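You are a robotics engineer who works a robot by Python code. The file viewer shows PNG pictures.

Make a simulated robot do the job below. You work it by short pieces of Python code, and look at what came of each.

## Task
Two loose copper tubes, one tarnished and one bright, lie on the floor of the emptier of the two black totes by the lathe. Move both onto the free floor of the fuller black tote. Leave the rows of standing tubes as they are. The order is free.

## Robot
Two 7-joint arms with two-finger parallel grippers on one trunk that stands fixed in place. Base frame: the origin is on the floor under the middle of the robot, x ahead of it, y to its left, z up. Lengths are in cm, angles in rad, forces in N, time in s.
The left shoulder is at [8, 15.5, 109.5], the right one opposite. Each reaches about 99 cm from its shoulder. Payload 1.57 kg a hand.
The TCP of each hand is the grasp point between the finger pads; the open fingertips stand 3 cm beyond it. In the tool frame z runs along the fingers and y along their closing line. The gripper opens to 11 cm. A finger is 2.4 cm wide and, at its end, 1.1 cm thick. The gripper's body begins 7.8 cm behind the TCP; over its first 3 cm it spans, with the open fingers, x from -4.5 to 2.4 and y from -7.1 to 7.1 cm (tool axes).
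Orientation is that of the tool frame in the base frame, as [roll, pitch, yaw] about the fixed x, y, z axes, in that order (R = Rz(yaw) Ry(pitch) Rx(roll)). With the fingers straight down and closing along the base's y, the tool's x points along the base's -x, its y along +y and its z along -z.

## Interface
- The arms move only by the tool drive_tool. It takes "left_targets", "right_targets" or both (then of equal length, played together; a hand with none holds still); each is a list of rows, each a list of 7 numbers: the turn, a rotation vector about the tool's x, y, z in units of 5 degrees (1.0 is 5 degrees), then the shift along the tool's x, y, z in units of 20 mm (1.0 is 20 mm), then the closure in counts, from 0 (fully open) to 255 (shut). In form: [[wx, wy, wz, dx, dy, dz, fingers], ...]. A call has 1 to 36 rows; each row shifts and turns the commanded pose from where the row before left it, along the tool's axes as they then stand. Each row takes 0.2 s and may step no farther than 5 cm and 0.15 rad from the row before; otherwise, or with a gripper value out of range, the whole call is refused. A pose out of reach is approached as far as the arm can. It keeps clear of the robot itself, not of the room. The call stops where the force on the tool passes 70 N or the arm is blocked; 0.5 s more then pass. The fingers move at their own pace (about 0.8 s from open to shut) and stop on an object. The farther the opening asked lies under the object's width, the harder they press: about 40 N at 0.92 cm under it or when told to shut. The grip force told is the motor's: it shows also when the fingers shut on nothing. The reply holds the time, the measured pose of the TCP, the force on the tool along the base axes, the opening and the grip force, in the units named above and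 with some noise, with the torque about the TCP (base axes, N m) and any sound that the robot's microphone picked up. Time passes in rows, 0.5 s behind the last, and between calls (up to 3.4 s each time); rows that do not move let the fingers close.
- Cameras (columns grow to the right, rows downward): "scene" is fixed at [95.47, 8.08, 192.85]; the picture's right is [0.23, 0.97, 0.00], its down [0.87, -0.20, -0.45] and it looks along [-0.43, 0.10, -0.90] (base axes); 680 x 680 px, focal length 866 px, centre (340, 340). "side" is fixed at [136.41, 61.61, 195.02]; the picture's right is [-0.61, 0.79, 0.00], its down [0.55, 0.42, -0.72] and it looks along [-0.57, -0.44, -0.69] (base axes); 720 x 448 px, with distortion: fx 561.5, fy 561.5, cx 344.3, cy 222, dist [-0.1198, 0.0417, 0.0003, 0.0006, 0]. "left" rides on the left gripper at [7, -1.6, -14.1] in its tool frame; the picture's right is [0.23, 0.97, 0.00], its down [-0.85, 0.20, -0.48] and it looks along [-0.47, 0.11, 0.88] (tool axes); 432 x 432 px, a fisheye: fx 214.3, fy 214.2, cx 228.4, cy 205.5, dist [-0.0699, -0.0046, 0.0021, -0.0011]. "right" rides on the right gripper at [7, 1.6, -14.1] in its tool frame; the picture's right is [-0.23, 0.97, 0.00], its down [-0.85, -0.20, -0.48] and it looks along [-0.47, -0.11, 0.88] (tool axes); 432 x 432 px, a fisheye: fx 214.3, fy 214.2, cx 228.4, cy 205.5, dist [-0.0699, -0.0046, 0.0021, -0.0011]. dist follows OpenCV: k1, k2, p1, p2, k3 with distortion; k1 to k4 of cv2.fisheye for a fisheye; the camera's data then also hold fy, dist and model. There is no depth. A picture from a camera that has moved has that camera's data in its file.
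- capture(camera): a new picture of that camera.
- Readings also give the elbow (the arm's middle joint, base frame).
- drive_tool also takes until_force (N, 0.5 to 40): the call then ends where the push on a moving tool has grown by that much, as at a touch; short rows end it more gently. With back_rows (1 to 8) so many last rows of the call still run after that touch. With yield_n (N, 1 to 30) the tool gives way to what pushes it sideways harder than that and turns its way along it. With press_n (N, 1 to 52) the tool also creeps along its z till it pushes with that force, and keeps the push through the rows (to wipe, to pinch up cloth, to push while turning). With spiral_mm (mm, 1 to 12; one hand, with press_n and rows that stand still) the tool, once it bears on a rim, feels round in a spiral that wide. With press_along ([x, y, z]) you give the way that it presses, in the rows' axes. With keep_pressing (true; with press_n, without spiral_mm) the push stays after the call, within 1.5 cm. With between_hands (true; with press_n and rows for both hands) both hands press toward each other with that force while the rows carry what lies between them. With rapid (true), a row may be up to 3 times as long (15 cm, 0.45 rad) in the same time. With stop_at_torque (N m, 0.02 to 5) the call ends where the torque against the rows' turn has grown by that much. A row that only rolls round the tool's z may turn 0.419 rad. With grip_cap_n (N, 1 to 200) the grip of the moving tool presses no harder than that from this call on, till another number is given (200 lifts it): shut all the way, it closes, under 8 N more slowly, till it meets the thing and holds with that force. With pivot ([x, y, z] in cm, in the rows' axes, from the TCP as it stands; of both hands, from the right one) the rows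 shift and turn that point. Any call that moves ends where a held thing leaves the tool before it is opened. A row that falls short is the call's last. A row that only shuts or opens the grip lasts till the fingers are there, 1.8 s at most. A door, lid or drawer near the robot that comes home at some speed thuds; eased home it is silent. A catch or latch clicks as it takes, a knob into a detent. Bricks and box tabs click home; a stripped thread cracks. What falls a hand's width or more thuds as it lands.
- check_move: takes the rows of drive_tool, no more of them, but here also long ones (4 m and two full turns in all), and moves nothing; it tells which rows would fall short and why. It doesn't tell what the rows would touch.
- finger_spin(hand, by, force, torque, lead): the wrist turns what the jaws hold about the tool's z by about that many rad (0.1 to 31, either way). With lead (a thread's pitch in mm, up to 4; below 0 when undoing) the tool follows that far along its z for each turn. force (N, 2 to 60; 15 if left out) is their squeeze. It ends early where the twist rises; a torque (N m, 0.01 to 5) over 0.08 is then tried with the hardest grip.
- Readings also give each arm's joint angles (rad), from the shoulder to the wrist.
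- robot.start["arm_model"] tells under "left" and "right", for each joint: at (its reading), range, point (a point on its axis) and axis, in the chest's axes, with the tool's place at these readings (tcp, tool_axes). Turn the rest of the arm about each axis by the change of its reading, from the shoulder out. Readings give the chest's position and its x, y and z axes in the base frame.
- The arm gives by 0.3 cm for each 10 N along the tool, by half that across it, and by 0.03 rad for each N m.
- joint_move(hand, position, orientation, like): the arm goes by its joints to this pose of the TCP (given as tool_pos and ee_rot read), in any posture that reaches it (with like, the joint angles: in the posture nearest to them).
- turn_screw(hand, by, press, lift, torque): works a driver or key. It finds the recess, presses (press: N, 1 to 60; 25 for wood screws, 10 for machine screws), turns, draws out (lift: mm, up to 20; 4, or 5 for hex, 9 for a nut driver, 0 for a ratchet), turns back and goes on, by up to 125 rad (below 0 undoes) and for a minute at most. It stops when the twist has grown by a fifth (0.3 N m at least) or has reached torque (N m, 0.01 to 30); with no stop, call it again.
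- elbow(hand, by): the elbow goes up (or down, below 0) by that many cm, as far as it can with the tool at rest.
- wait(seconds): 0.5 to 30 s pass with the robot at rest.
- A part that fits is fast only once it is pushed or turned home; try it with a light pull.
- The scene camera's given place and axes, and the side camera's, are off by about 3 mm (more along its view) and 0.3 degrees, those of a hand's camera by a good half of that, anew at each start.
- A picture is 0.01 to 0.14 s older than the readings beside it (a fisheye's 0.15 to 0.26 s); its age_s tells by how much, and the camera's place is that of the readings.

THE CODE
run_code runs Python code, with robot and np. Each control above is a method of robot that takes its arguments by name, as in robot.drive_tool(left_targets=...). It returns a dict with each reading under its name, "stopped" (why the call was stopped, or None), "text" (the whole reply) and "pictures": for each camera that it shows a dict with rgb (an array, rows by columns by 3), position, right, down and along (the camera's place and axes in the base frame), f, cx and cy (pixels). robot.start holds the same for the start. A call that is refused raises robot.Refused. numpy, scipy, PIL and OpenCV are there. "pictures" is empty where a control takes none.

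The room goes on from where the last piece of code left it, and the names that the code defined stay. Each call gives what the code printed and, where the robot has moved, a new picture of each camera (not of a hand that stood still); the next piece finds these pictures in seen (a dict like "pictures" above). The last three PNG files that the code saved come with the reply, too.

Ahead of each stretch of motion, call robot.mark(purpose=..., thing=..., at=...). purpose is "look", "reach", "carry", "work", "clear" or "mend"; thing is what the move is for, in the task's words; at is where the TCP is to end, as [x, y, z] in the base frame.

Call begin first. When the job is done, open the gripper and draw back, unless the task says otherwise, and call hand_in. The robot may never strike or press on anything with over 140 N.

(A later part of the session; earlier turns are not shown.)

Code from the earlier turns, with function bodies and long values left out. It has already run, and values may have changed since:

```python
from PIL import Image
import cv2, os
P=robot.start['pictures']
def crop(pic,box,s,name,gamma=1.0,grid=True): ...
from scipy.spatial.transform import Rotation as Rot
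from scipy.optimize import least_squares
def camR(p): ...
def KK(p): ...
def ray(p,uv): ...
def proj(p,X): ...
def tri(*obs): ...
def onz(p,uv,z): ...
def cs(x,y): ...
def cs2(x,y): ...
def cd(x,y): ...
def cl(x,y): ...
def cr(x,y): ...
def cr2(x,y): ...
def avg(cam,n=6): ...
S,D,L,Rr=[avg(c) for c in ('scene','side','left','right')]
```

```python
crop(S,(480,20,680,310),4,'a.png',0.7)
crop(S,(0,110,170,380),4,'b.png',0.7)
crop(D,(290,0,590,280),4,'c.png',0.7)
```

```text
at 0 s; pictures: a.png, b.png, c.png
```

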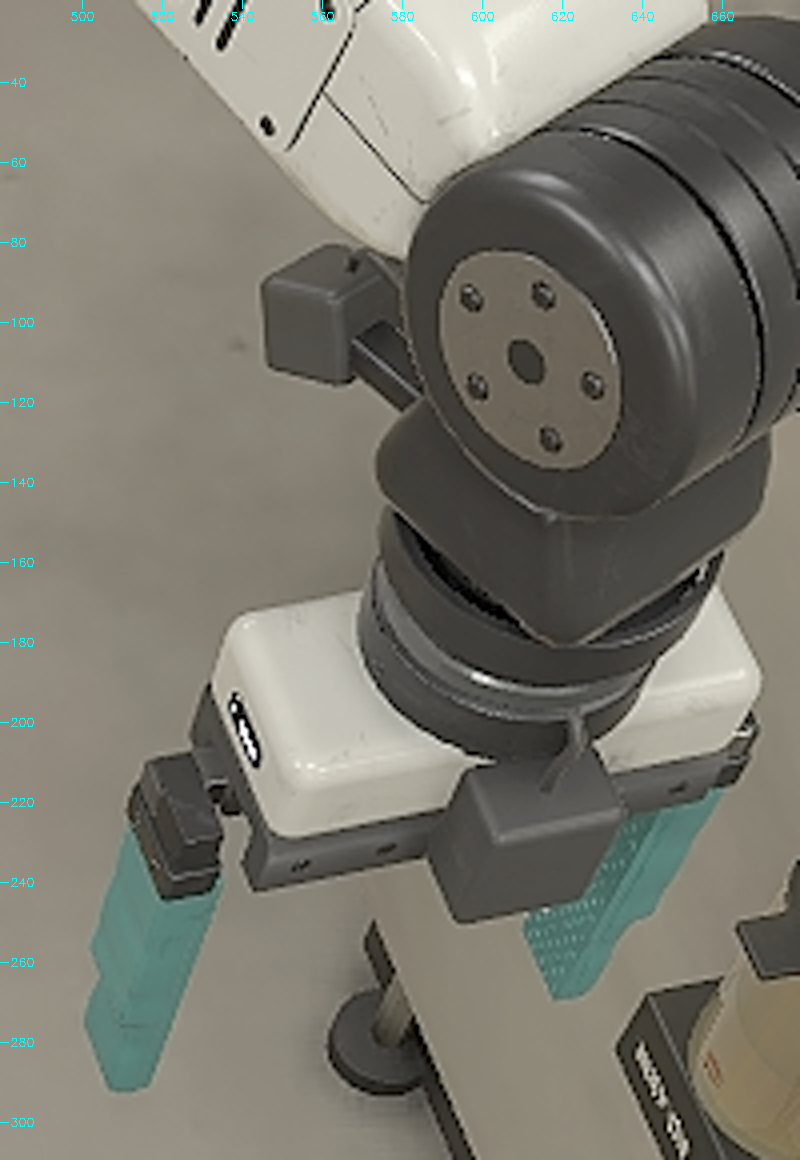

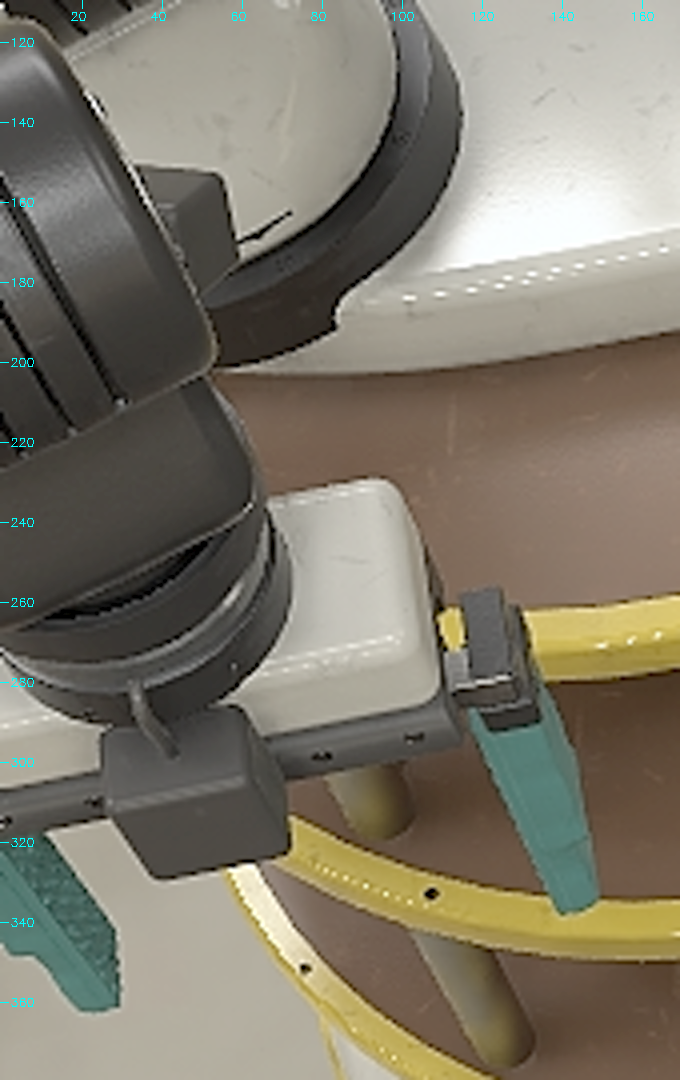

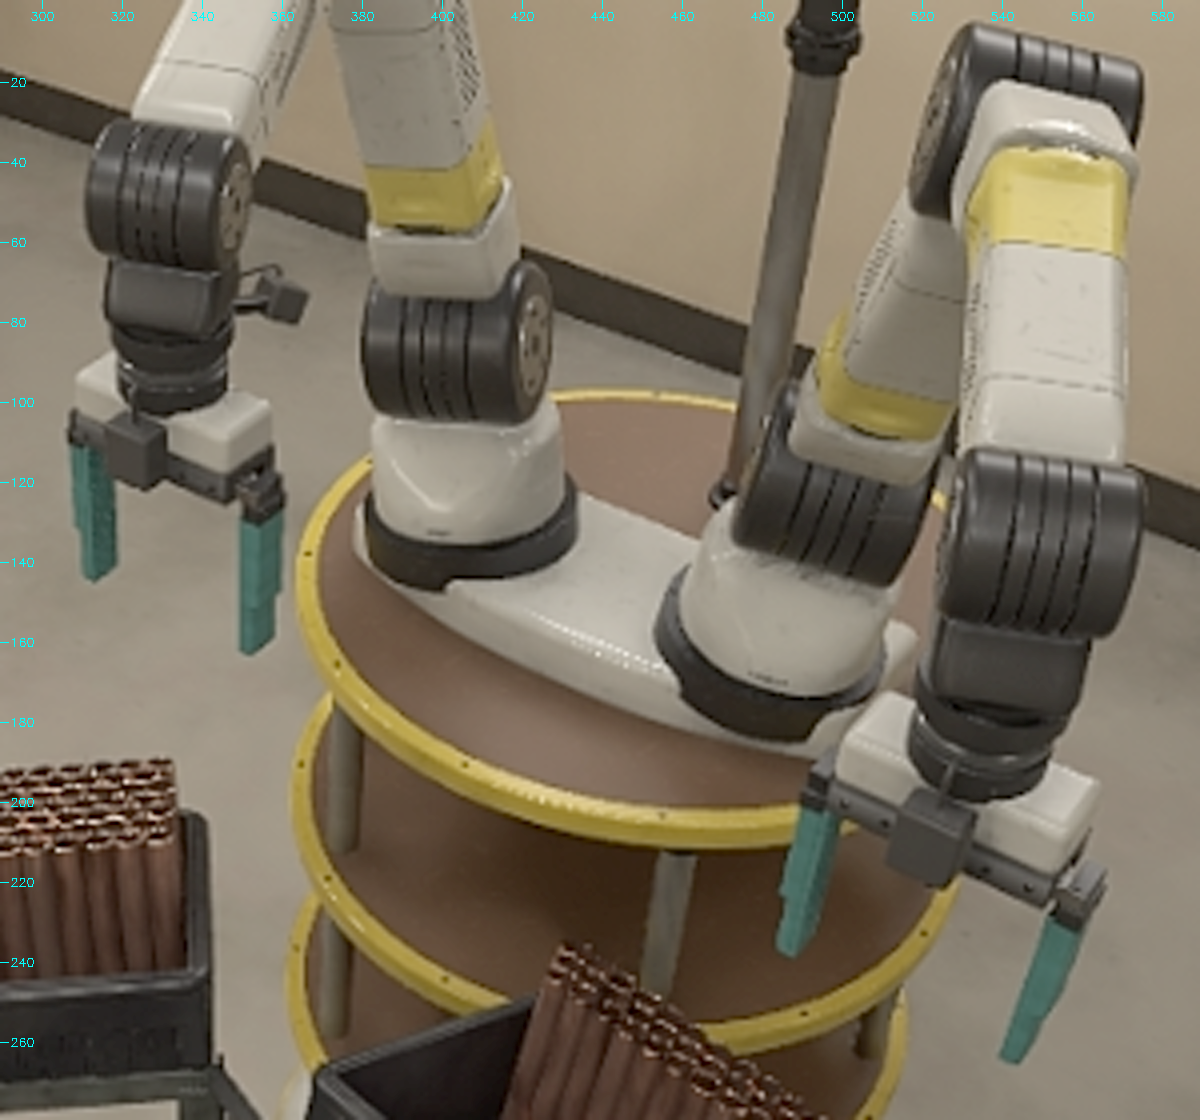

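```python
obs=[] # (cam, tote, row, idx, kind, uv)
bk=[(127,118),(181,117),(238,116),(294,115),(348,114),(403,113),(458,112),(513,111),(569,110),(625,109),(682,108),(738,107),(794,106),(851,105),(906,104),(963,102),(1020,101),(1077,100),(1134,99),(1190,99)]
fr=[(180,190),(237,189),(293,188),(350,187),(406,186),(463,185),(519,184),(576,183),(633,182),(690,181),(748,180),(805,179),(863,178),(920,177),(978,176),(1036,175),(1094,174),(1152,173),(1211,173)]
for i,q in enumerate(bk): obs.append(('S','A',0,i,'t',cs(*q)))
for i,q in enumerate(fr): obs.append(('S','A',2,i+1,'t',cs(*q)))
lb=[(272,130),(311,143),(350,156),(395,170),(442,186),(492,203),(543,224),(596,245),(650,269),(708,294),(767,320),(826,349),(883,378),(939,407),(996,437),(1051,467),(1102,497),(1152,527),(1201,558),(1246,590)]
lf=[(260,232),(303,246),(347,261),(393,279),(441,298),(490,320),(542,343),(597,368),(654,394),(712,420),(771,449),(830,477),(888,507),(945,535),(1000,565),(1055,596),(1108,626)]
for i,q in enumerate(lb): obs.append(('L','A',0,i,'t',cl(*q)))
for i,q in enumerate(lf): obs.append(('L','A',2,i+1,'t',cl(*q)))
cd2=lambda x,y:(355+x/6-.5,225+y/6-.5)
for r_,i,q in [(0,19,(1220,613)),(2,19,(1171,648)),(1,18.5,(1173,614)),(0,18,(1175,582)),(0,17,(1130,551)),(2,16,(1038,547)),(2,14,(952,483)),(2,7,(667,276)),(2,9,(742,333))]: obs.append(('D','A',r_,i,'t',cd2(*q)))
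c3=lambda x,y:(315+x/6-.5,305+y/6-.5); c4=lambda x,y:(490+x/6-.5,300+y/6-.5)
for i,q in [(2,c3(392,670)),(3,c3(480,669)),(4,c3(570,668)),(5,c3(660,667)),(6,c3(750,666)),(10,c4(60,690)),(13,c4(333,688)),(14,c4(423,687)),(15,c4(515,686)),(16,c4(606,685)),(17,c4(696,684)),(18,c4(788,683)),(19,c4(880,682))]: obs.append(('S','A',2,i,'b',q))
c5=lambda x,y:(x/4-.5,380+y/4-.5)
bb=[(400,58),(354,108),(309,160),(263,211),(217,263),(170,317),(122,371),(74,425),(26,479)]
bf=[(627,219),(581,273),(536,329),(489,384),(442,440),(394,497),(346,555),(297,615),(247,674),(196,733),(145,794),(93,854),(41,916)]
for i,q in enumerate(bb): obs.append(('S','B',0,-i,'t',c5(*q)))
for i,q in enumerate(bf): obs.append(('S','B',6,-i,'t',c5(*q)))
obs+= [('S','B',2,0,'t',c5(475,109)),('S','B',4,0,'t',c5(551,163))]
for r_,i,q in [(0,0,(455,248)),(0,-1,(412,305)),(0,-2,(370,362)),(0,-3,(329,418)),(0,-4,(291,469)),(0,-5,(257,519)),(0,-6,(224,565)),(2,0,(560,333)),(4,0,(662,420)),(6,0,(762,503)),(6,-1,(711,556)),(6,-2,(662,606)),(6,-3,(616,655)),(6,-4,(571,701)),(6,-5,(528,743))]: obs.append(('R','B',r_,i,'t',cr2(*q)))
cd3=lambda x,y:(165+x/7-.5,180+y/7-.5)
for r_,i,q in [(0,0,(1155,75)),(0,-19,(200,153)),(6,0,(1155,207)),(6,-19,(140,283)),(6,-12,(510,254)),(6,-3,(992,218)),(0,-2,(1055,83)),(0,-10,(648,116))]: obs.append(('D','B',r_,i,'t',cd3(*q)))
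cams0={'S':S,'D':D,'L':L,'R':Rr}
def adj(p,d):
    q=dict(p); q['position']=p['position']+d[:3]; M=Rot.from_rotvec(d[3:]).as_matrix()
    for k in ('right','down','along'): q[k]=M@p[k]
    return q
def unpack(x):
    T={'A':(x[0:3],Rot.from_euler('xyz',x[3:6]).as_matrix()),'B':(x[6:9],Rot.from_euler('xyz',x[9:12]).as_matrix())}
    cams={k:adj(cams0[k],x[15+6*i:21+6*i]) for i,k in enumerate('SDLR')}
    return T,x[12],x[13],x[14],cams
def res(x):
    T,p,q,H,cams=unpack(x); out=[]
    for c,t,r_,i,k,uv in obs:
        loc=np.array([r_*q,i*p,H]) if k=='t' else np.array([r_*q+0.95,i*p,0])
        out+=list((proj(cams[c],T[t][0]+T[t][1]@loc)[0]-uv)/0.4)
    for i,k in enumerate('SDLR'):
        s=1 if k in 'SD' else .6
        out+=list(x[15+6*i:18+6*i]/(0.25*s))+list(x[18+6*i:21+6*i]/(0.004*s))
    return np.array(out)
x0=np.r_[51,19,85,0.06,-.25,-.23,53,-8,86,0,-.25,.68,1.93,1.67,14,np.zeros(24)]
sol=least_squares(res,x0); x=sol.x
T,pp,qq,H,cams=unpack(x)
print(x[:3],np.degrees(x[3:6]),x[6:9],np.degrees(x[9:12]),x[12:15]); print(x[15:].reshape(4,6)*[1,1,1,57.3,57.3,57.3]); r=res(x); print(np.sqrt((r**2).mean()),np.abs(r).max())
```

```text
[51.26 19.82 85.73] [  4.06 -15.52 -15.04] [52.36 -7.74 86.4 ] [  4.   -13.96  39.29] [ 1.92  1.67 13.17]
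[[-0.11 -0.12 -0.25  0.01  0.05  0.03]
 [ 0.09  0.04  0.21  0.01  0.02  0.26]
 [ 0.08 -0.03 -0.28  0.05 -0.01 -0.1 ]
 [-0.07  0.05  0.3   0.06 -0.    0.08]]
0.6343029998604093 1.9927511249592293
at 0 s; pictures: none, as the robot has not moved
```

```python
S,D,L,Rr=[cams[k] for k in 'SDLR']
def toT(t,X): return (np.array(X)-T[t][0])@T[t][1]
def frT(t,l): return T[t][0]+np.array(l,float)@T[t][1].T
def onT(t,p,uv,w,ax=2):
    o,d=ray(p,uv); o=toT(t,o); d=d@T[t][1]; return o+d*(w-o[ax])/d[ax]
def pt(n,t,*o):
    X,e=tri(*o); print(n,X,toT(t,X),e); return X
tt=pt('tarn top','A',(S,c4(143,403)),(L,cl(722,475)),(D,cd2(752,447)),(Rr,cr(752,545)))
tb=pt('tarn bottom','A',(L,cl(685,702)),(Rr,cr(612,790)))
print(np.linalg.norm(tt-tb))
bn=pt('bright near','A',(S,c3(295,645)),(D,cd2(355,357)))
print('bright far',onT('A',Rr,cr(345,830),0.95))
pt('A rim corner','A',(S,cs(75,640)),(L,cl(115,590)),(D,cd(698,325)),(Rr,cr(215,935)))
pt('A rim inner corner','A',(S,c3(128,972)),(L,cl(127,578)),(D,cd2(118,268)),(Rr,cr(243,912)))
pt('B rim corner','B',(S,cs2(830,365)),(D,cd(594,243)))
pt('B rim inner corner','B',(S,c5(920,390)),(D,cd3(1203,437)))
pt('B rim back corner','B',(S,cs2(435,95)),(D,cd(590,113)),(Rr,cr2(515,150)))
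for q in [(213,566),(322,300),(480,700),(700,790),(960,910),(1093,680)]: print('A floor edge',onT('A',L,cl(*q),0))
for q in [c3(178,560),c3(165,960),c4(930,650),c4(1020,985)]: print('A floor edge S',onT('A',S,q,0))
for q in [(940,548),(755,720)]: print('B floor edge',onT('B',Rr,cr2(*q),0))
for q in [c5(830,372),c5(895,415)]: print('B floor edge S',onT('B',S,q,0))
for q in [c5(818,415),c5(656,618),c5(397,940),c5(215,1170)]: print('B tube foot',onT('B',S,q,0))
crop(L,(60,60,330,260),5,'a.png',0.55)
crop(Rr,(330,90,432,230),8,'b.png',0.55)
crop(Rr,(200,110,340,270),7,'c.png',0.55)
```

```text
tarn top [57.87 38.   98.35] [ 4.98 20.05 10.32] [[-0.1, 0.3], [-0.8, 1.3], [-0.1, 0.3], [0.2, -1.2]]
tarn bottom [69.47 37.99 91.96] [14.06 22.39  0.98] [[-0.1, 0.4], [-0.0, -0.3]]
13.240674232149752
bright near [55.74 20.33 88.65] [4.82 1.77 1.57] [[-0.1, 0.2], [0.1, -0.0]]
bright far [16.68  8.4   0.95]
A rim corner [65.81 13.92 98.95] [18.55 -1.32  8.69] [[0.8, -0.7], [-0.4, -0.2], [-1.0, 0.4], [0.5, -0.5]]
A rim inner corner [65.33 14.64 98.87] [17.9  -0.74  8.74] [[1.3, -0.0], [-0.2, 0.4], [-0.3, -0.3], [-0.3, -0.7]]
B rim corner [63.66  3.42 98.87] [18.36  2.05  8.17] [[-0.3, 0.7], [0.3, -0.1]]
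B rim inner corner [63.84  2.59 98.89] [17.98  1.3   8.34] [[-0.2, 0.5], [0.3, -0.1]]
B rim back corner [49.18 -8.58 94.47] [-0.96  1.96  8.44] [[-0.8, -0.7], [0.0, 0.3], [0.3, 0.2]]
A floor edge [18.33 -1.16  0.  ]
A floor edge [ 4.96 -1.16  0.  ]
A floor edge [18.12 14.11  0.  ]
A floor edge [17.43 24.63  0.  ]
A floor edge [17.46 37.67  0.  ]
A floor edge [ 5.39 37.91  0.  ]
A floor edge S [ 1.19 -0.93  0.  ]
A floor edge S [11.76 -0.9   0.  ]
A floor edge S [ 3.47 37.74  0.  ]
A floor edge S [12.01 37.83  0.  ]
B floor edge [18.25 -0.77  0.  ]
B floor edge [ 18.06 -10.73  -0.  ]
B floor edge S [10.18  1.2   0.  ]
B floor edge S [12.97  1.29  0.  ]
B tube foot [10.82 -0.07  0.  ]
B tube foot [10.86 -7.74  0.  ]
B tube foot [ 10.87 -19.29   0.  ]
B tube foot [ 10.96 -27.04   0.  ]
at 0 s; pictures: a.png, b.png, c.png
```

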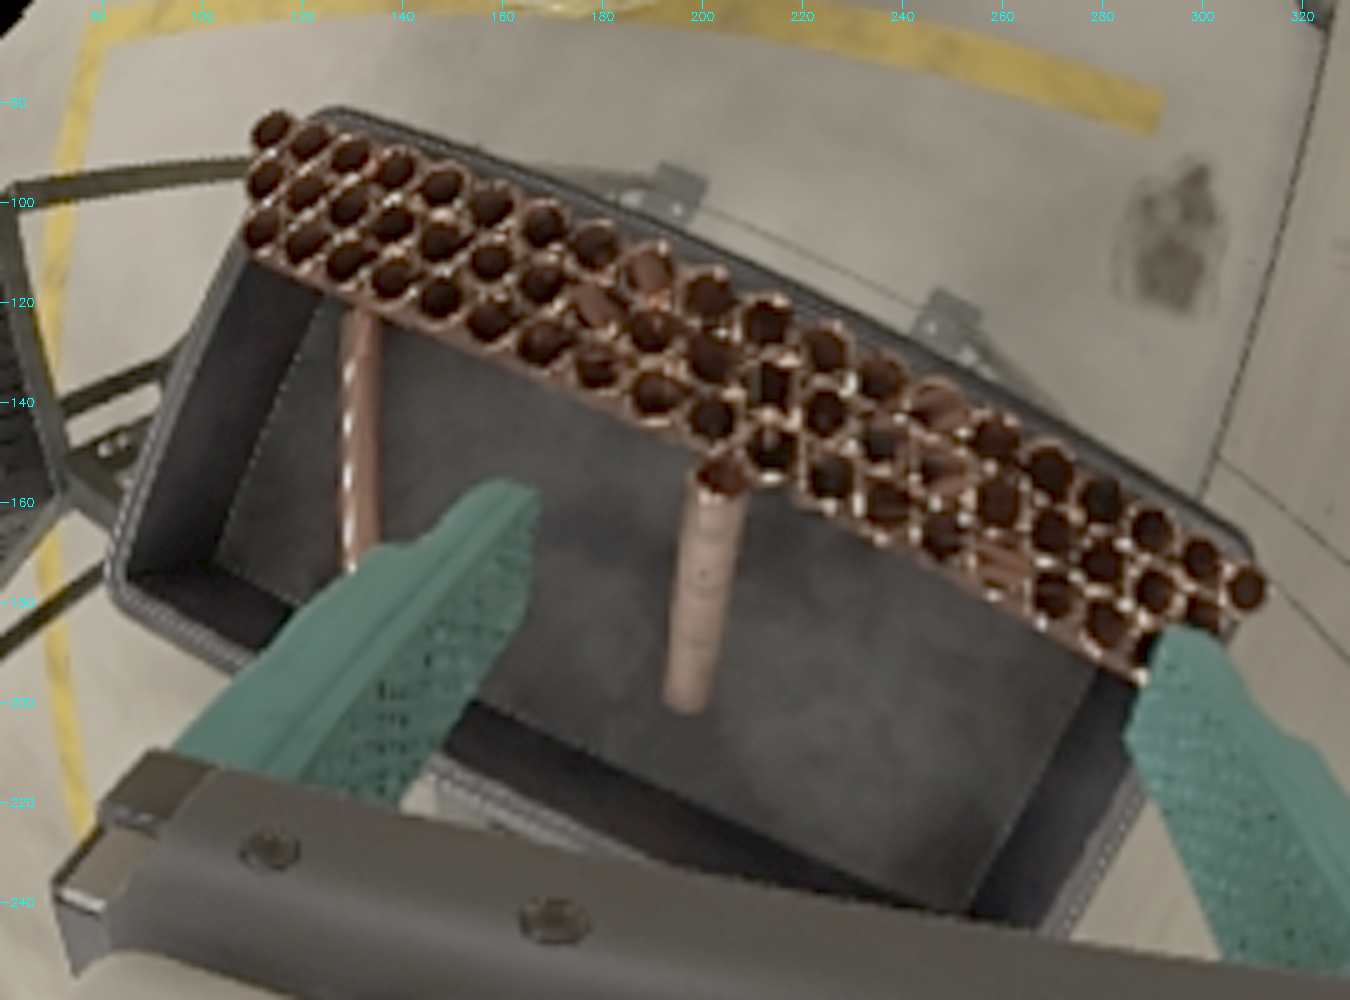

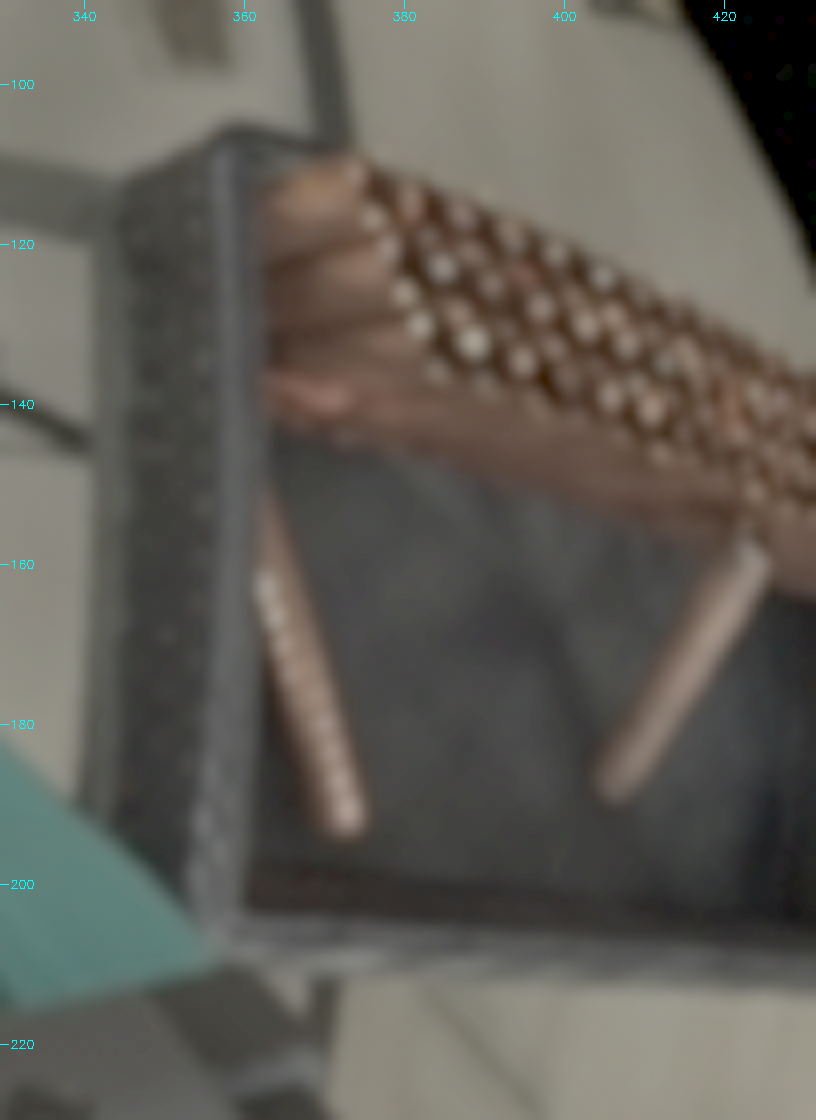

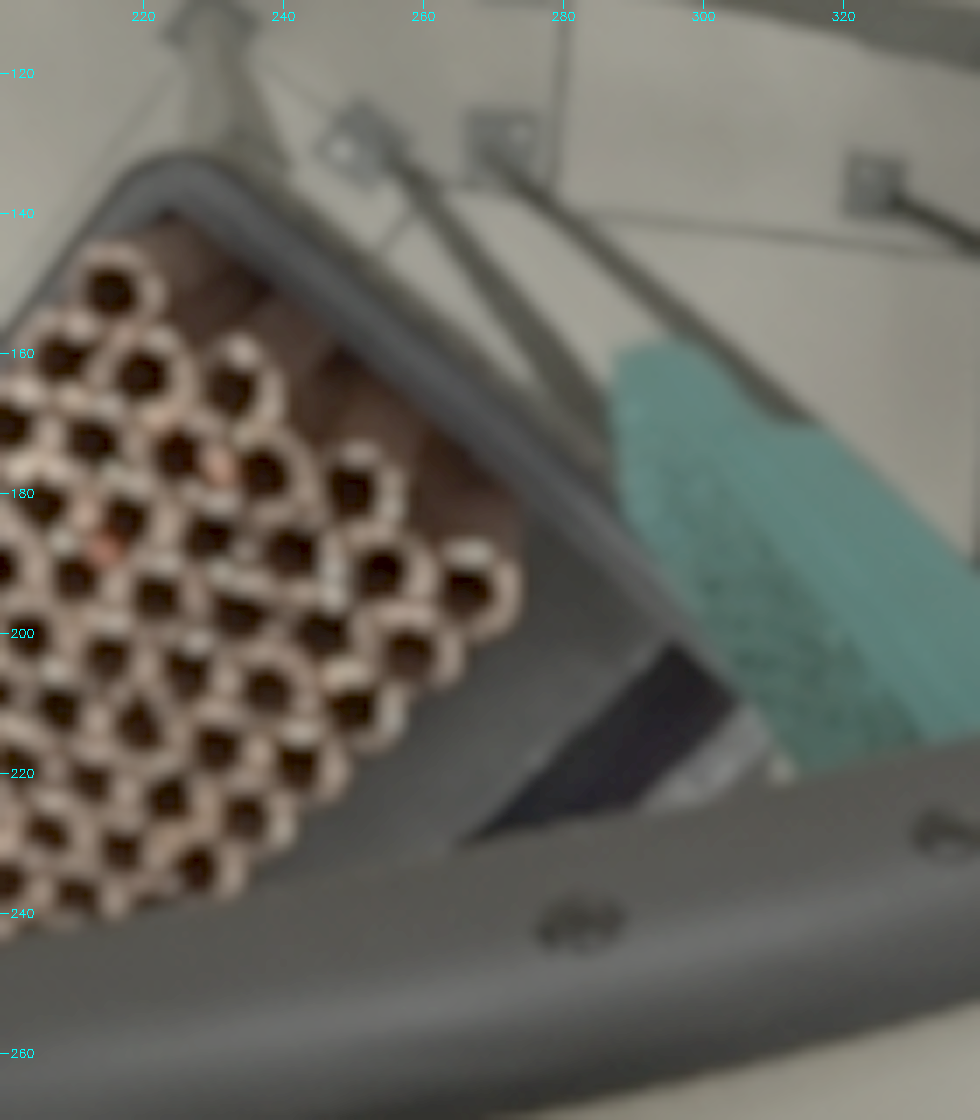

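```python
def pose(r,h): return np.array(r[h+'_tool_pos'],float),Rot.from_euler('xyz',r[h+'_ee_rot']).as_matrix()
def boxsegs(lo,hi):
    c=[np.array([a,b,d]) for a in (lo[0],hi[0]) for b in (lo[1],hi[1]) for d in (lo[2],hi[2])]
    return [(c[i],c[j]) for i in range(8) for j in range(i) if bin(i^j).count('1')==1]
def tubesegs(a,b,cam,r=0.95):
    a=np.array(a);b=np.array(b);d=(b-a)/np.linalg.norm(b-a); n=np.cross(d,a-cam['position']); n/=np.linalg.norm(n); m=np.cross(d,n)
    s=[(a+r*n,b+r*n),(a-r*n,b-r*n)]
    for e in (a,b):
        c=[e+r*(np.cos(t)*n+np.sin(t)*m) for t in np.linspace(0,2*np.pi,17)]; s+=list(zip(c[:-1],c[1:]))
    return s
def over(pic,box,s,name,segs,gamma=.6):
    im=crop(pic,box,s,name,gamma).copy()
    for a,b in segs:
        uv=(proj(pic,np.linspace(a,b,12))-box[:2]+.5)*s
        cv2.polylines(im,[(uv*16).astype(np.int32)],False,(0,255,0),1,cv2.LINE_AA,4)
    Image.fromarray(im).save(name); return im
def gripsegs(p,R,w):
    s=boxsegs((-2.4,-5.3,-11.5),(2.4,5.3,-7.8))+boxsegs((-1.2,w/2,-7.8),(1.2,w/2+1.6,3))+boxsegs((-1.2,-w/2-1.6,-7.8),(1.2,-w/2,3))
    return [(p+R@a,p+R@b) for a,b in s]
pl,Rl=pose(robot.start,'left'); pr,Rrr=pose(robot.start,'right')
g=gripsegs(pl,Rl,11)+gripsegs(pr,Rrr,11)
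over(S,(490,150,680,310),6,'a.png',g)
over(S,(0,210,170,380),6,'b.png',g)
i1=over(D,(295,60,385,180),7,'c.png',g); i2=over(D,(478,155,578,275),7,'c.png',g); Image.fromarray(np.hstack([i1,i2])).save('c.png')
```

```text
at 0 s; pictures: a.png, b.png, c.png
```

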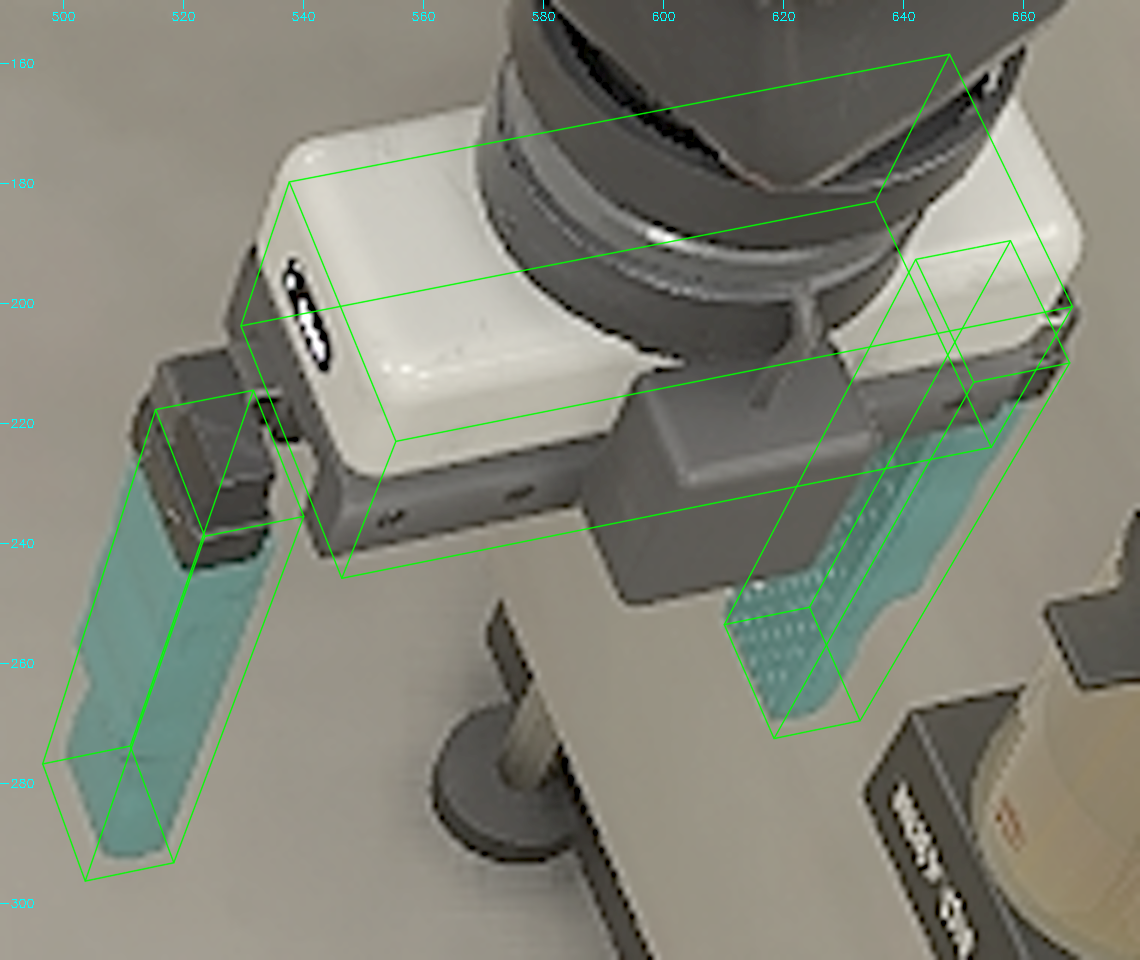

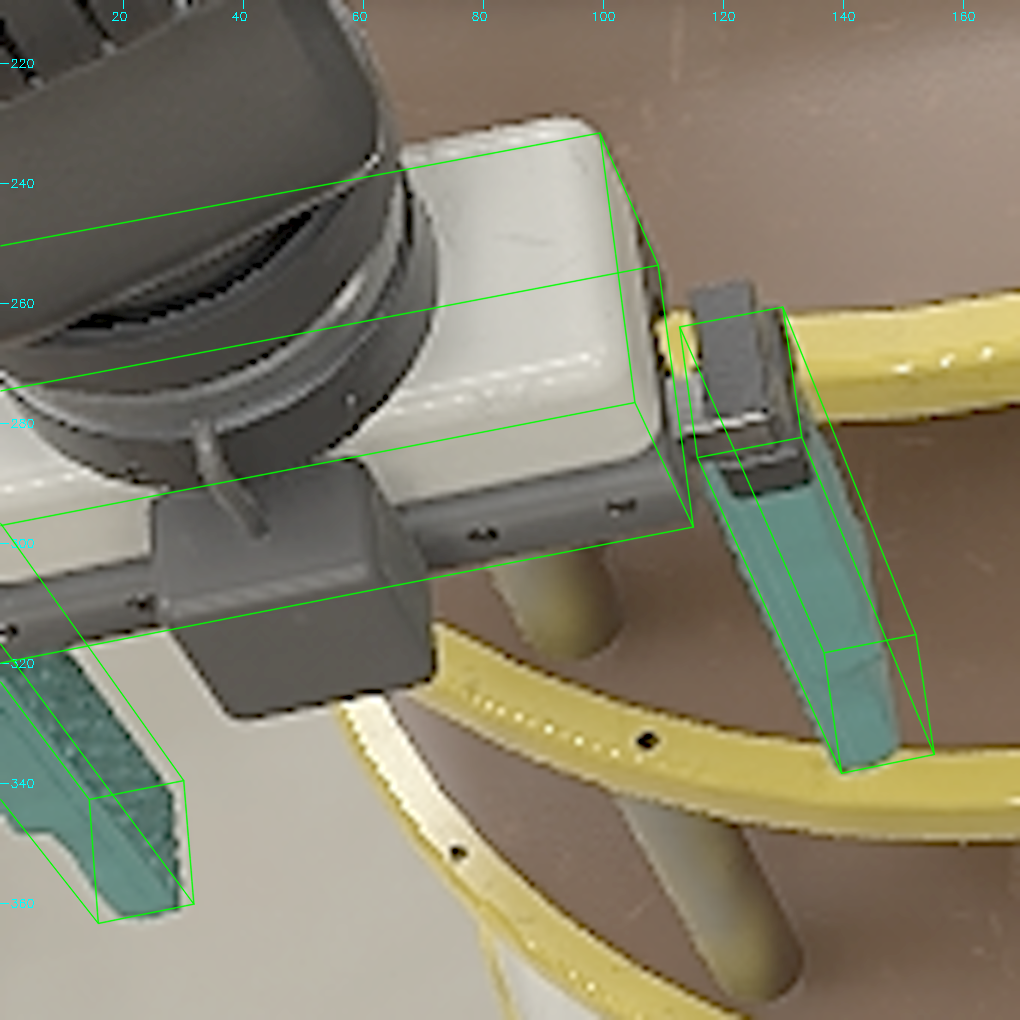

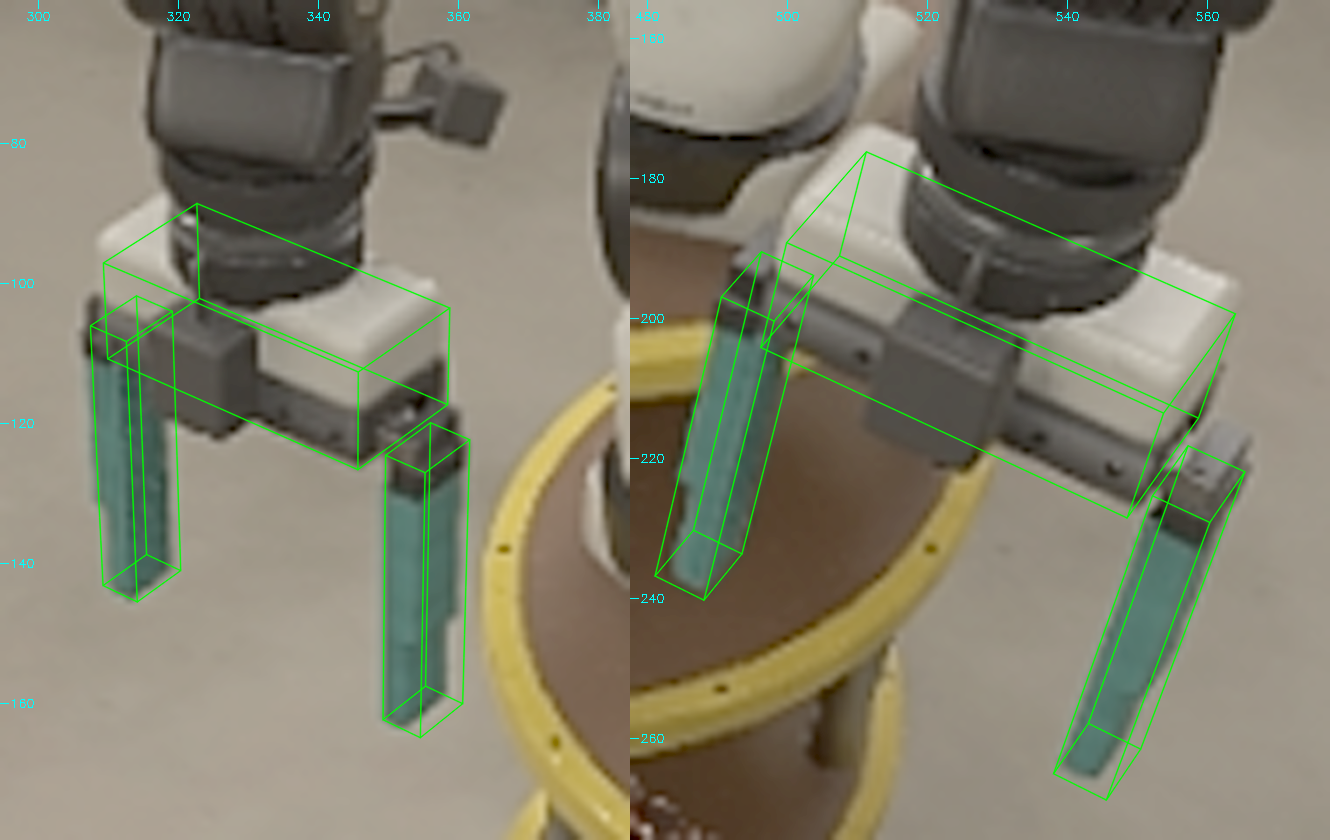

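```python
for n,p,q in [('S',S,c3(295,645)),('S',S,c3(503,968)),('L',L,cl(361,340)),('L',L,cl(361,540)),('R',Rr,cr(345,828)),('R',Rr,cr(295,650)),('D',D,cd2(355,357)),('D',D,cd2(315,425))]:
    print(n,onT('A',p,q,0.95),onT('A',p,q,1.3))
ba=frT('A',[4.7,1.7,1.1]); bb_=frT('A',[16.3,8.0,1.1])
def tote(t):
    u0,u1=(-1.1,37.8) if t=='A' else (-37.7,1.2)
    return [(frT(t,a),frT(t,b)) for a,b in boxsegs((-1,u0,0),(18,u1,8.5))]
def both(c): return tubesegs(ba,bb_,c)+tubesegs(tt,tb,c)+tote('A')+tote('B')
over(S,(0,290,680,680),2.2,'a.png',both(S))
i1=over(L,(70,80,250,240),5,'b.png',both(L)); i2=over(Rr,(330,80,432,240),5,'b.png',both(Rr)); Image.fromarray(np.hstack([i1,i2])).save('b.png')
over(D,(160,170,580,420),3.5,'c.png',both(D))
```

```text
S [4.31 1.75 0.95] [4.58 1.76 1.3 ]
S [12.66  6.12  0.95] [12.9   6.12  1.3 ]
L [5.91 2.19 0.95] [5.9  2.35 1.3 ]
L [13.83  6.28  0.95] [13.76  6.4   1.3 ]
R [16.62  8.39  0.95] [16.58  8.13  1.3 ]
R [11.43  5.56  0.95] [11.43  5.32  1.3 ]
D [4.13 1.25 0.95] [4.54 1.54 1.3 ]
D [8.93 3.76 0.95] [9.32 4.04 1.3 ]
at 0 s; pictures: a.png, b.png, c.png
```

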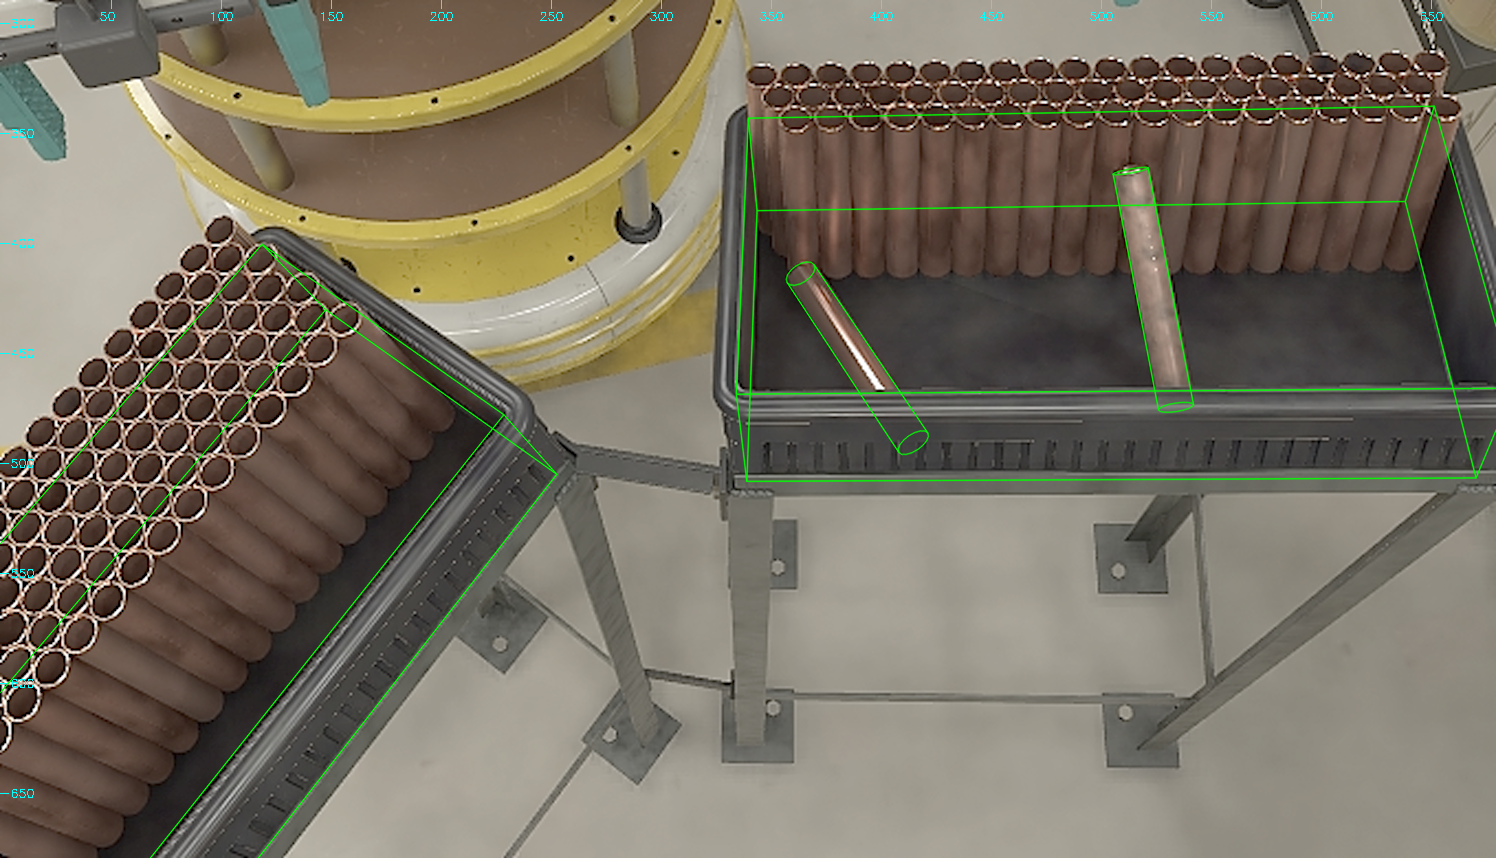

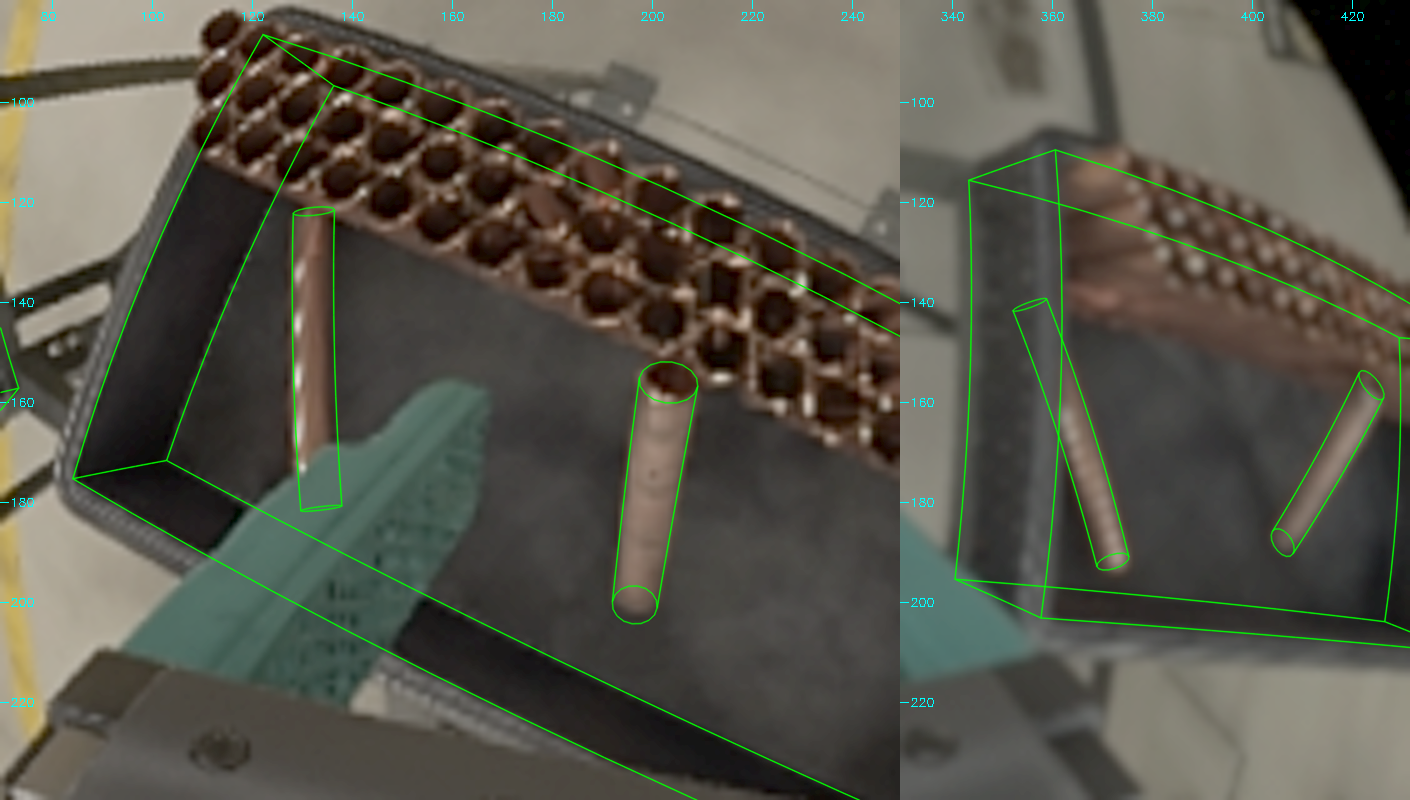

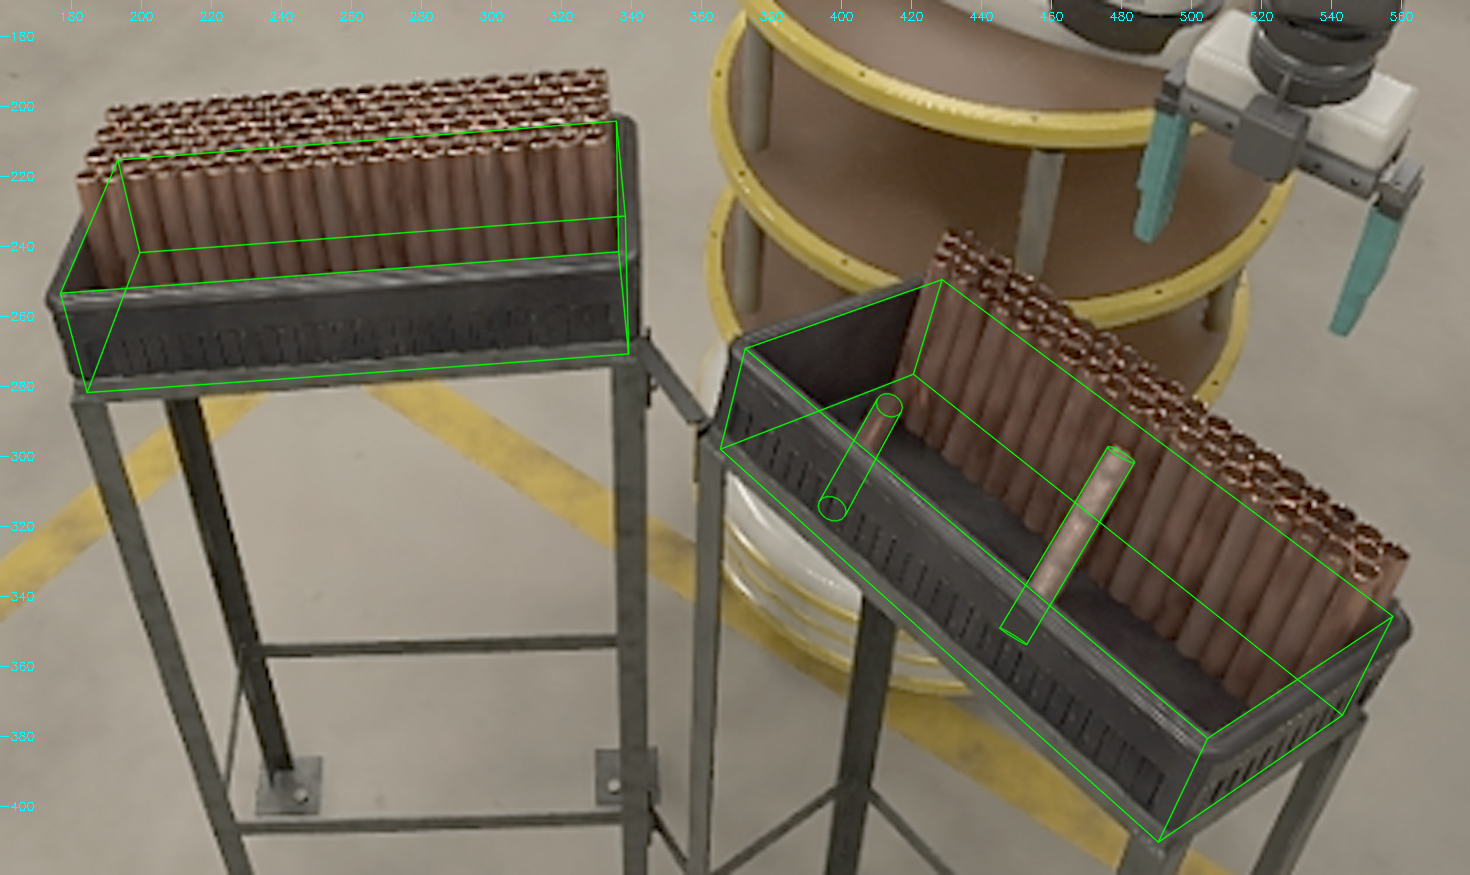

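```python
from scipy.spatial.transform import Slerp
from scipy.special import comb
unit=lambda v:np.array(v,float)/np.linalg.norm(v)
cnt=lambda w:float(np.clip(255*(1-w/11),0,255))
def frame(xd,z):
    z=unit(z); xd=unit(np.array(xd)-z*(z@xd)); return np.c_[xd,np.cross(z,xd),z]
def path(pts,R0,R1,w0,w1,rad=6,vmax=4.0,rs=(0,1),ws=(0,1),nmin=3,n=None):
    # polyline with rounded corners, eased timing -> [(p,R,width)]
    pts=[np.array(p,float) for p in pts]; c=[pts[0]]
    rads=rad if np.ndim(rad) else [rad]*len(pts)
    for i in range(1,len(pts)-1):
        a,b=pts[i-1]-pts[i],pts[i+1]-pts[i]
        ra=min(rads[i-1],np.linalg.norm(a)*(.5 if i>1 else .95)); rb=min(rads[i-1]*1.5,np.linalg.norm(b)*(.5 if i<len(pts)-2 else .95))
        if i==len(pts)-2 and i>1: ra=min(rads[i-1]*1.5,np.linalg.norm(a)*.5); rb=min(rads[i-1],np.linalg.norm(b)*.95)
        c+=[pts[i]+(1-t)**2*ra*unit(a)+t*t*rb*unit(b) for t in np.linspace(0,1,20)]
    c=np.array(c+[pts[-1]]); s=np.r_[0,np.cumsum(np.linalg.norm(np.diff(c,axis=0),axis=1))]; Ln=s[-1]
    rv=Rot.from_matrix(R0.T@R1).as_rotvec()
    sm=lambda t:np.clip(t,0,1)
    N=n or nmin
    while True:
        t=(np.arange(N)+.5)/N; v=np.minimum(1,np.minimum(t,1-t)/0.25); f=np.cumsum(v)/v.sum()
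        g=sm((f-rs[0])/(rs[1]-rs[0])); 
        if rs!=(0,1): g=.5*g+.5*g*g*(3-2*g)
        if n or (np.diff(np.r_[0,f]).max()*Ln<=vmax and np.diff(np.r_[0,g]).max()*np.linalg.norm(rv)<=0.14): break
        N+=1
    return [(np.array([np.interp(fi*Ln,s,c[:,k]) for k in range(3)]),R0@Rot.from_rotvec(rv*gi).as_matrix(),w0+(w1-w0)*sm((fi-ws[0])/(ws[1]-ws[0]))) for fi,gi in zip(f,g)]
def rows(p,R,tr):
    out=[]
    for q,Q,w in tr:
        out.append([*map(float,Rot.from_matrix(R.T@Q).as_rotvec()/np.radians(5)),*map(float,R.T@(q-p)/2),cnt(w)]); p,R=q,Q
    return out
def boxpts(lo,hi,st=.3):
    g=np.meshgrid(*[np.linspace(a,b,int((b-a)/st)+2) for a,b in zip(lo,hi)],indexing='ij'); X=np.stack(g,-1).reshape(-1,3)
    return X[(np.isclose(X,lo)|np.isclose(X,hi)).any(1)]
BODY=np.vstack([boxpts((-2.4,-5.4,-12.3),(2.4,5.4,-7.8)),boxpts((-4.5,-1.8,-12),(-2.4,1.8,-7.8)),boxpts((4,-4,-19),(10,4,-13),.6),boxpts((-5,-5.5,-29),(5,5.5,-15),1.)])
FING=np.vstack([boxpts((-1.2,0,-7.8),(1.2,1.6,0.3)),boxpts((-1.2,0,0.3),(1.2,1.1,3))])
def obst(t):
    u0,u1,vr=(-1.1,37.8,4.3) if t=='A' else (-37.7,1.2,11.0)
    return {'rows':((-1,u0,0),(vr,u1,13.2)),'far':((17.9,u0-1.5,-2),(19.5,u1+1.5,8.7)),'e0':((-2.5,u0-1.5,-2),(19.5,u0,8.7)),'e1':((-2.5,u1,-2),(19.5,u1+1.5,8.7)),'back':((-2.5,u0,-2),(-1,u1,8.7)),'floor':((-1,u0,-3),(18,u1,0))}
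def clear(tr,tube=None,lim=2.5):
    best={}
    for p,R,w in tr:
        w=max(w,1.9)
        parts={'body':BODY,'fing':np.vstack([FING+[0,w/2,0],FING*[1,-1,1]-[0,w/2,0]])}
        if tube is not None:
            d=unit(tube[1]-tube[0]); n1=unit(np.cross(d,[0,1,0])); n2=np.cross(d,n1)
            parts['tube']=np.array([c+.95*(np.cos(a)*n1+np.sin(a)*n2) for c in np.linspace(tube[0],tube[1],30) for a in np.linspace(0,6.283,16,endpoint=False)])
        for k,X in parts.items():
            W=p+X@R.T
            for t in 'AB':
                l=toT(t,W)
                for o,(lo,hi) in obst(t).items():
                    q=np.maximum(lo-l,l-np.array(hi)); dd=(np.linalg.norm(np.maximum(q,0),axis=1)+np.minimum(q.max(1),0)).min()
                    best[k,t,o]=min(best.get((k,t,o),99),dd)
    return {'-'.join(k):round(float(v),2) for k,v in best.items() if v<lim}
RA,RB=T['A'][1],T['B'][1]
# bright grasp
ba=frT('A',[4.7,1.7,0.95]); bb_=frT('A',[16.3,8.0,0.95]); d1=unit(bb_-ba); al=np.radians(12)
G1=bb_-4.0*d1; a1=np.cos(al)*RA[:,2]+np.sin(al)*d1; Rg1=frame(-d1,-a1); pg1=G1+2.4*a1
tube1=np.array([Rg1.T@(ba-pg1),Rg1.T@(bb_-pg1)])
print(pg1,a1,tube1,clear([(pg1+k*a1,Rg1,4.0) for k in range(14)]))
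# tarnished grasp
tb2=frT('A',[13.9,22.35,0.8]); d2=unit(tt-tb2); n2=unit(RA[:,2]-d2*(d2@RA[:,2])); G2=tt-4.0*d2; a2=np.cos(al)*n2+np.sin(al)*d2; Rg2=frame(d2,-a2); pg2=G2+2.25*a2
tube2=np.array([Rg2.T@(tb2-pg2),Rg2.T@(tt-pg2)])
print(pg2,a2,tube2,clear([(pg2+k*a2,Rg2,4.0) for k in range(14)]))
def place(v0,u0,w0,th,dz=2.4,ps=0):
    a=RB@unit([np.tan(np.radians(th)),np.tan(np.radians(ps)),1]); R=frame(RB[:,1],-a); return frT('B',[v0,u0,w0])+dz*a,R,a
for v0,w0,th in [(13.85,2.95,10),(14.0,3.2,7),(14.1,3.4,5),(14.25,3.7,0)]:
    p,R,a=place(v0,-25,w0,th); print(v0,w0,th,p,clear([(p,R,2.4)],tube1))
pre1=pg1+12*a1
tr=path([pr,pre1+4*a1,pre1],Rrr,Rg1,11,4.0); print(len(tr),clear(tr))
pB,RpB,aB=place(14,-25,3.2,7)
print(robot.check_move(right_targets=rows(pr,Rrr,[(pre1,Rg1,4),(pg1,Rg1,4),(pre1,Rg1,4),(pB+14*aB,RpB,4),(pB+7*aB,RpB,4),(pB,RpB,4)]))['text'])
```

```text
[64.18 22.65 92.87] [-0.08  0.05  1.  ] [[ 9.    0.    4.31]
 [-3.91  0.    1.57]] {'body-A-far': 1.29, 'fing-A-far': 0.86, 'fing-A-floor': 0.11}
[62.03 38.   98.49] [0.31 0.   0.95] [[-9.04  0.    4.17]
 [ 3.91  0.    1.42]] {'fing-A-rows': 1.23}
13.85 2.95 10 [ 78.44 -19.1   93.29] {'body-B-rows': 0.6, 'fing-B-rows': 0.46, 'fing-B-far': 0.2, 'fing-B-floor': 1.96, 'tube-B-rows': 1.58, 'tube-B-floor': 0.15}
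14.0 3.2 7 [ 78.42 -19.14  93.56] {'body-B-rows': 0.64, 'fing-B-rows': 0.48, 'fing-B-far': 0.41, 'fing-B-floor': 2.32, 'tube-B-rows': 1.82, 'tube-B-floor': 0.38}
14.1 3.4 5 [ 78.4  -19.17  93.76] {'body-B-rows': 0.71, 'fing-B-rows': 0.49, 'fing-B-far': 0.53, 'tube-B-rows': 1.99, 'tube-B-floor': 0.57}
14.25 3.7 0 [ 78.31 -19.27  94.05] {'body-B-rows': 0.7, 'fing-B-rows': 0.45, 'fing-B-far': 0.85, 'tube-B-rows': 2.3, 'tube-B-floor': 0.86}
13 {}
every row is in reach
at 0 s; pictures: scene, side
```

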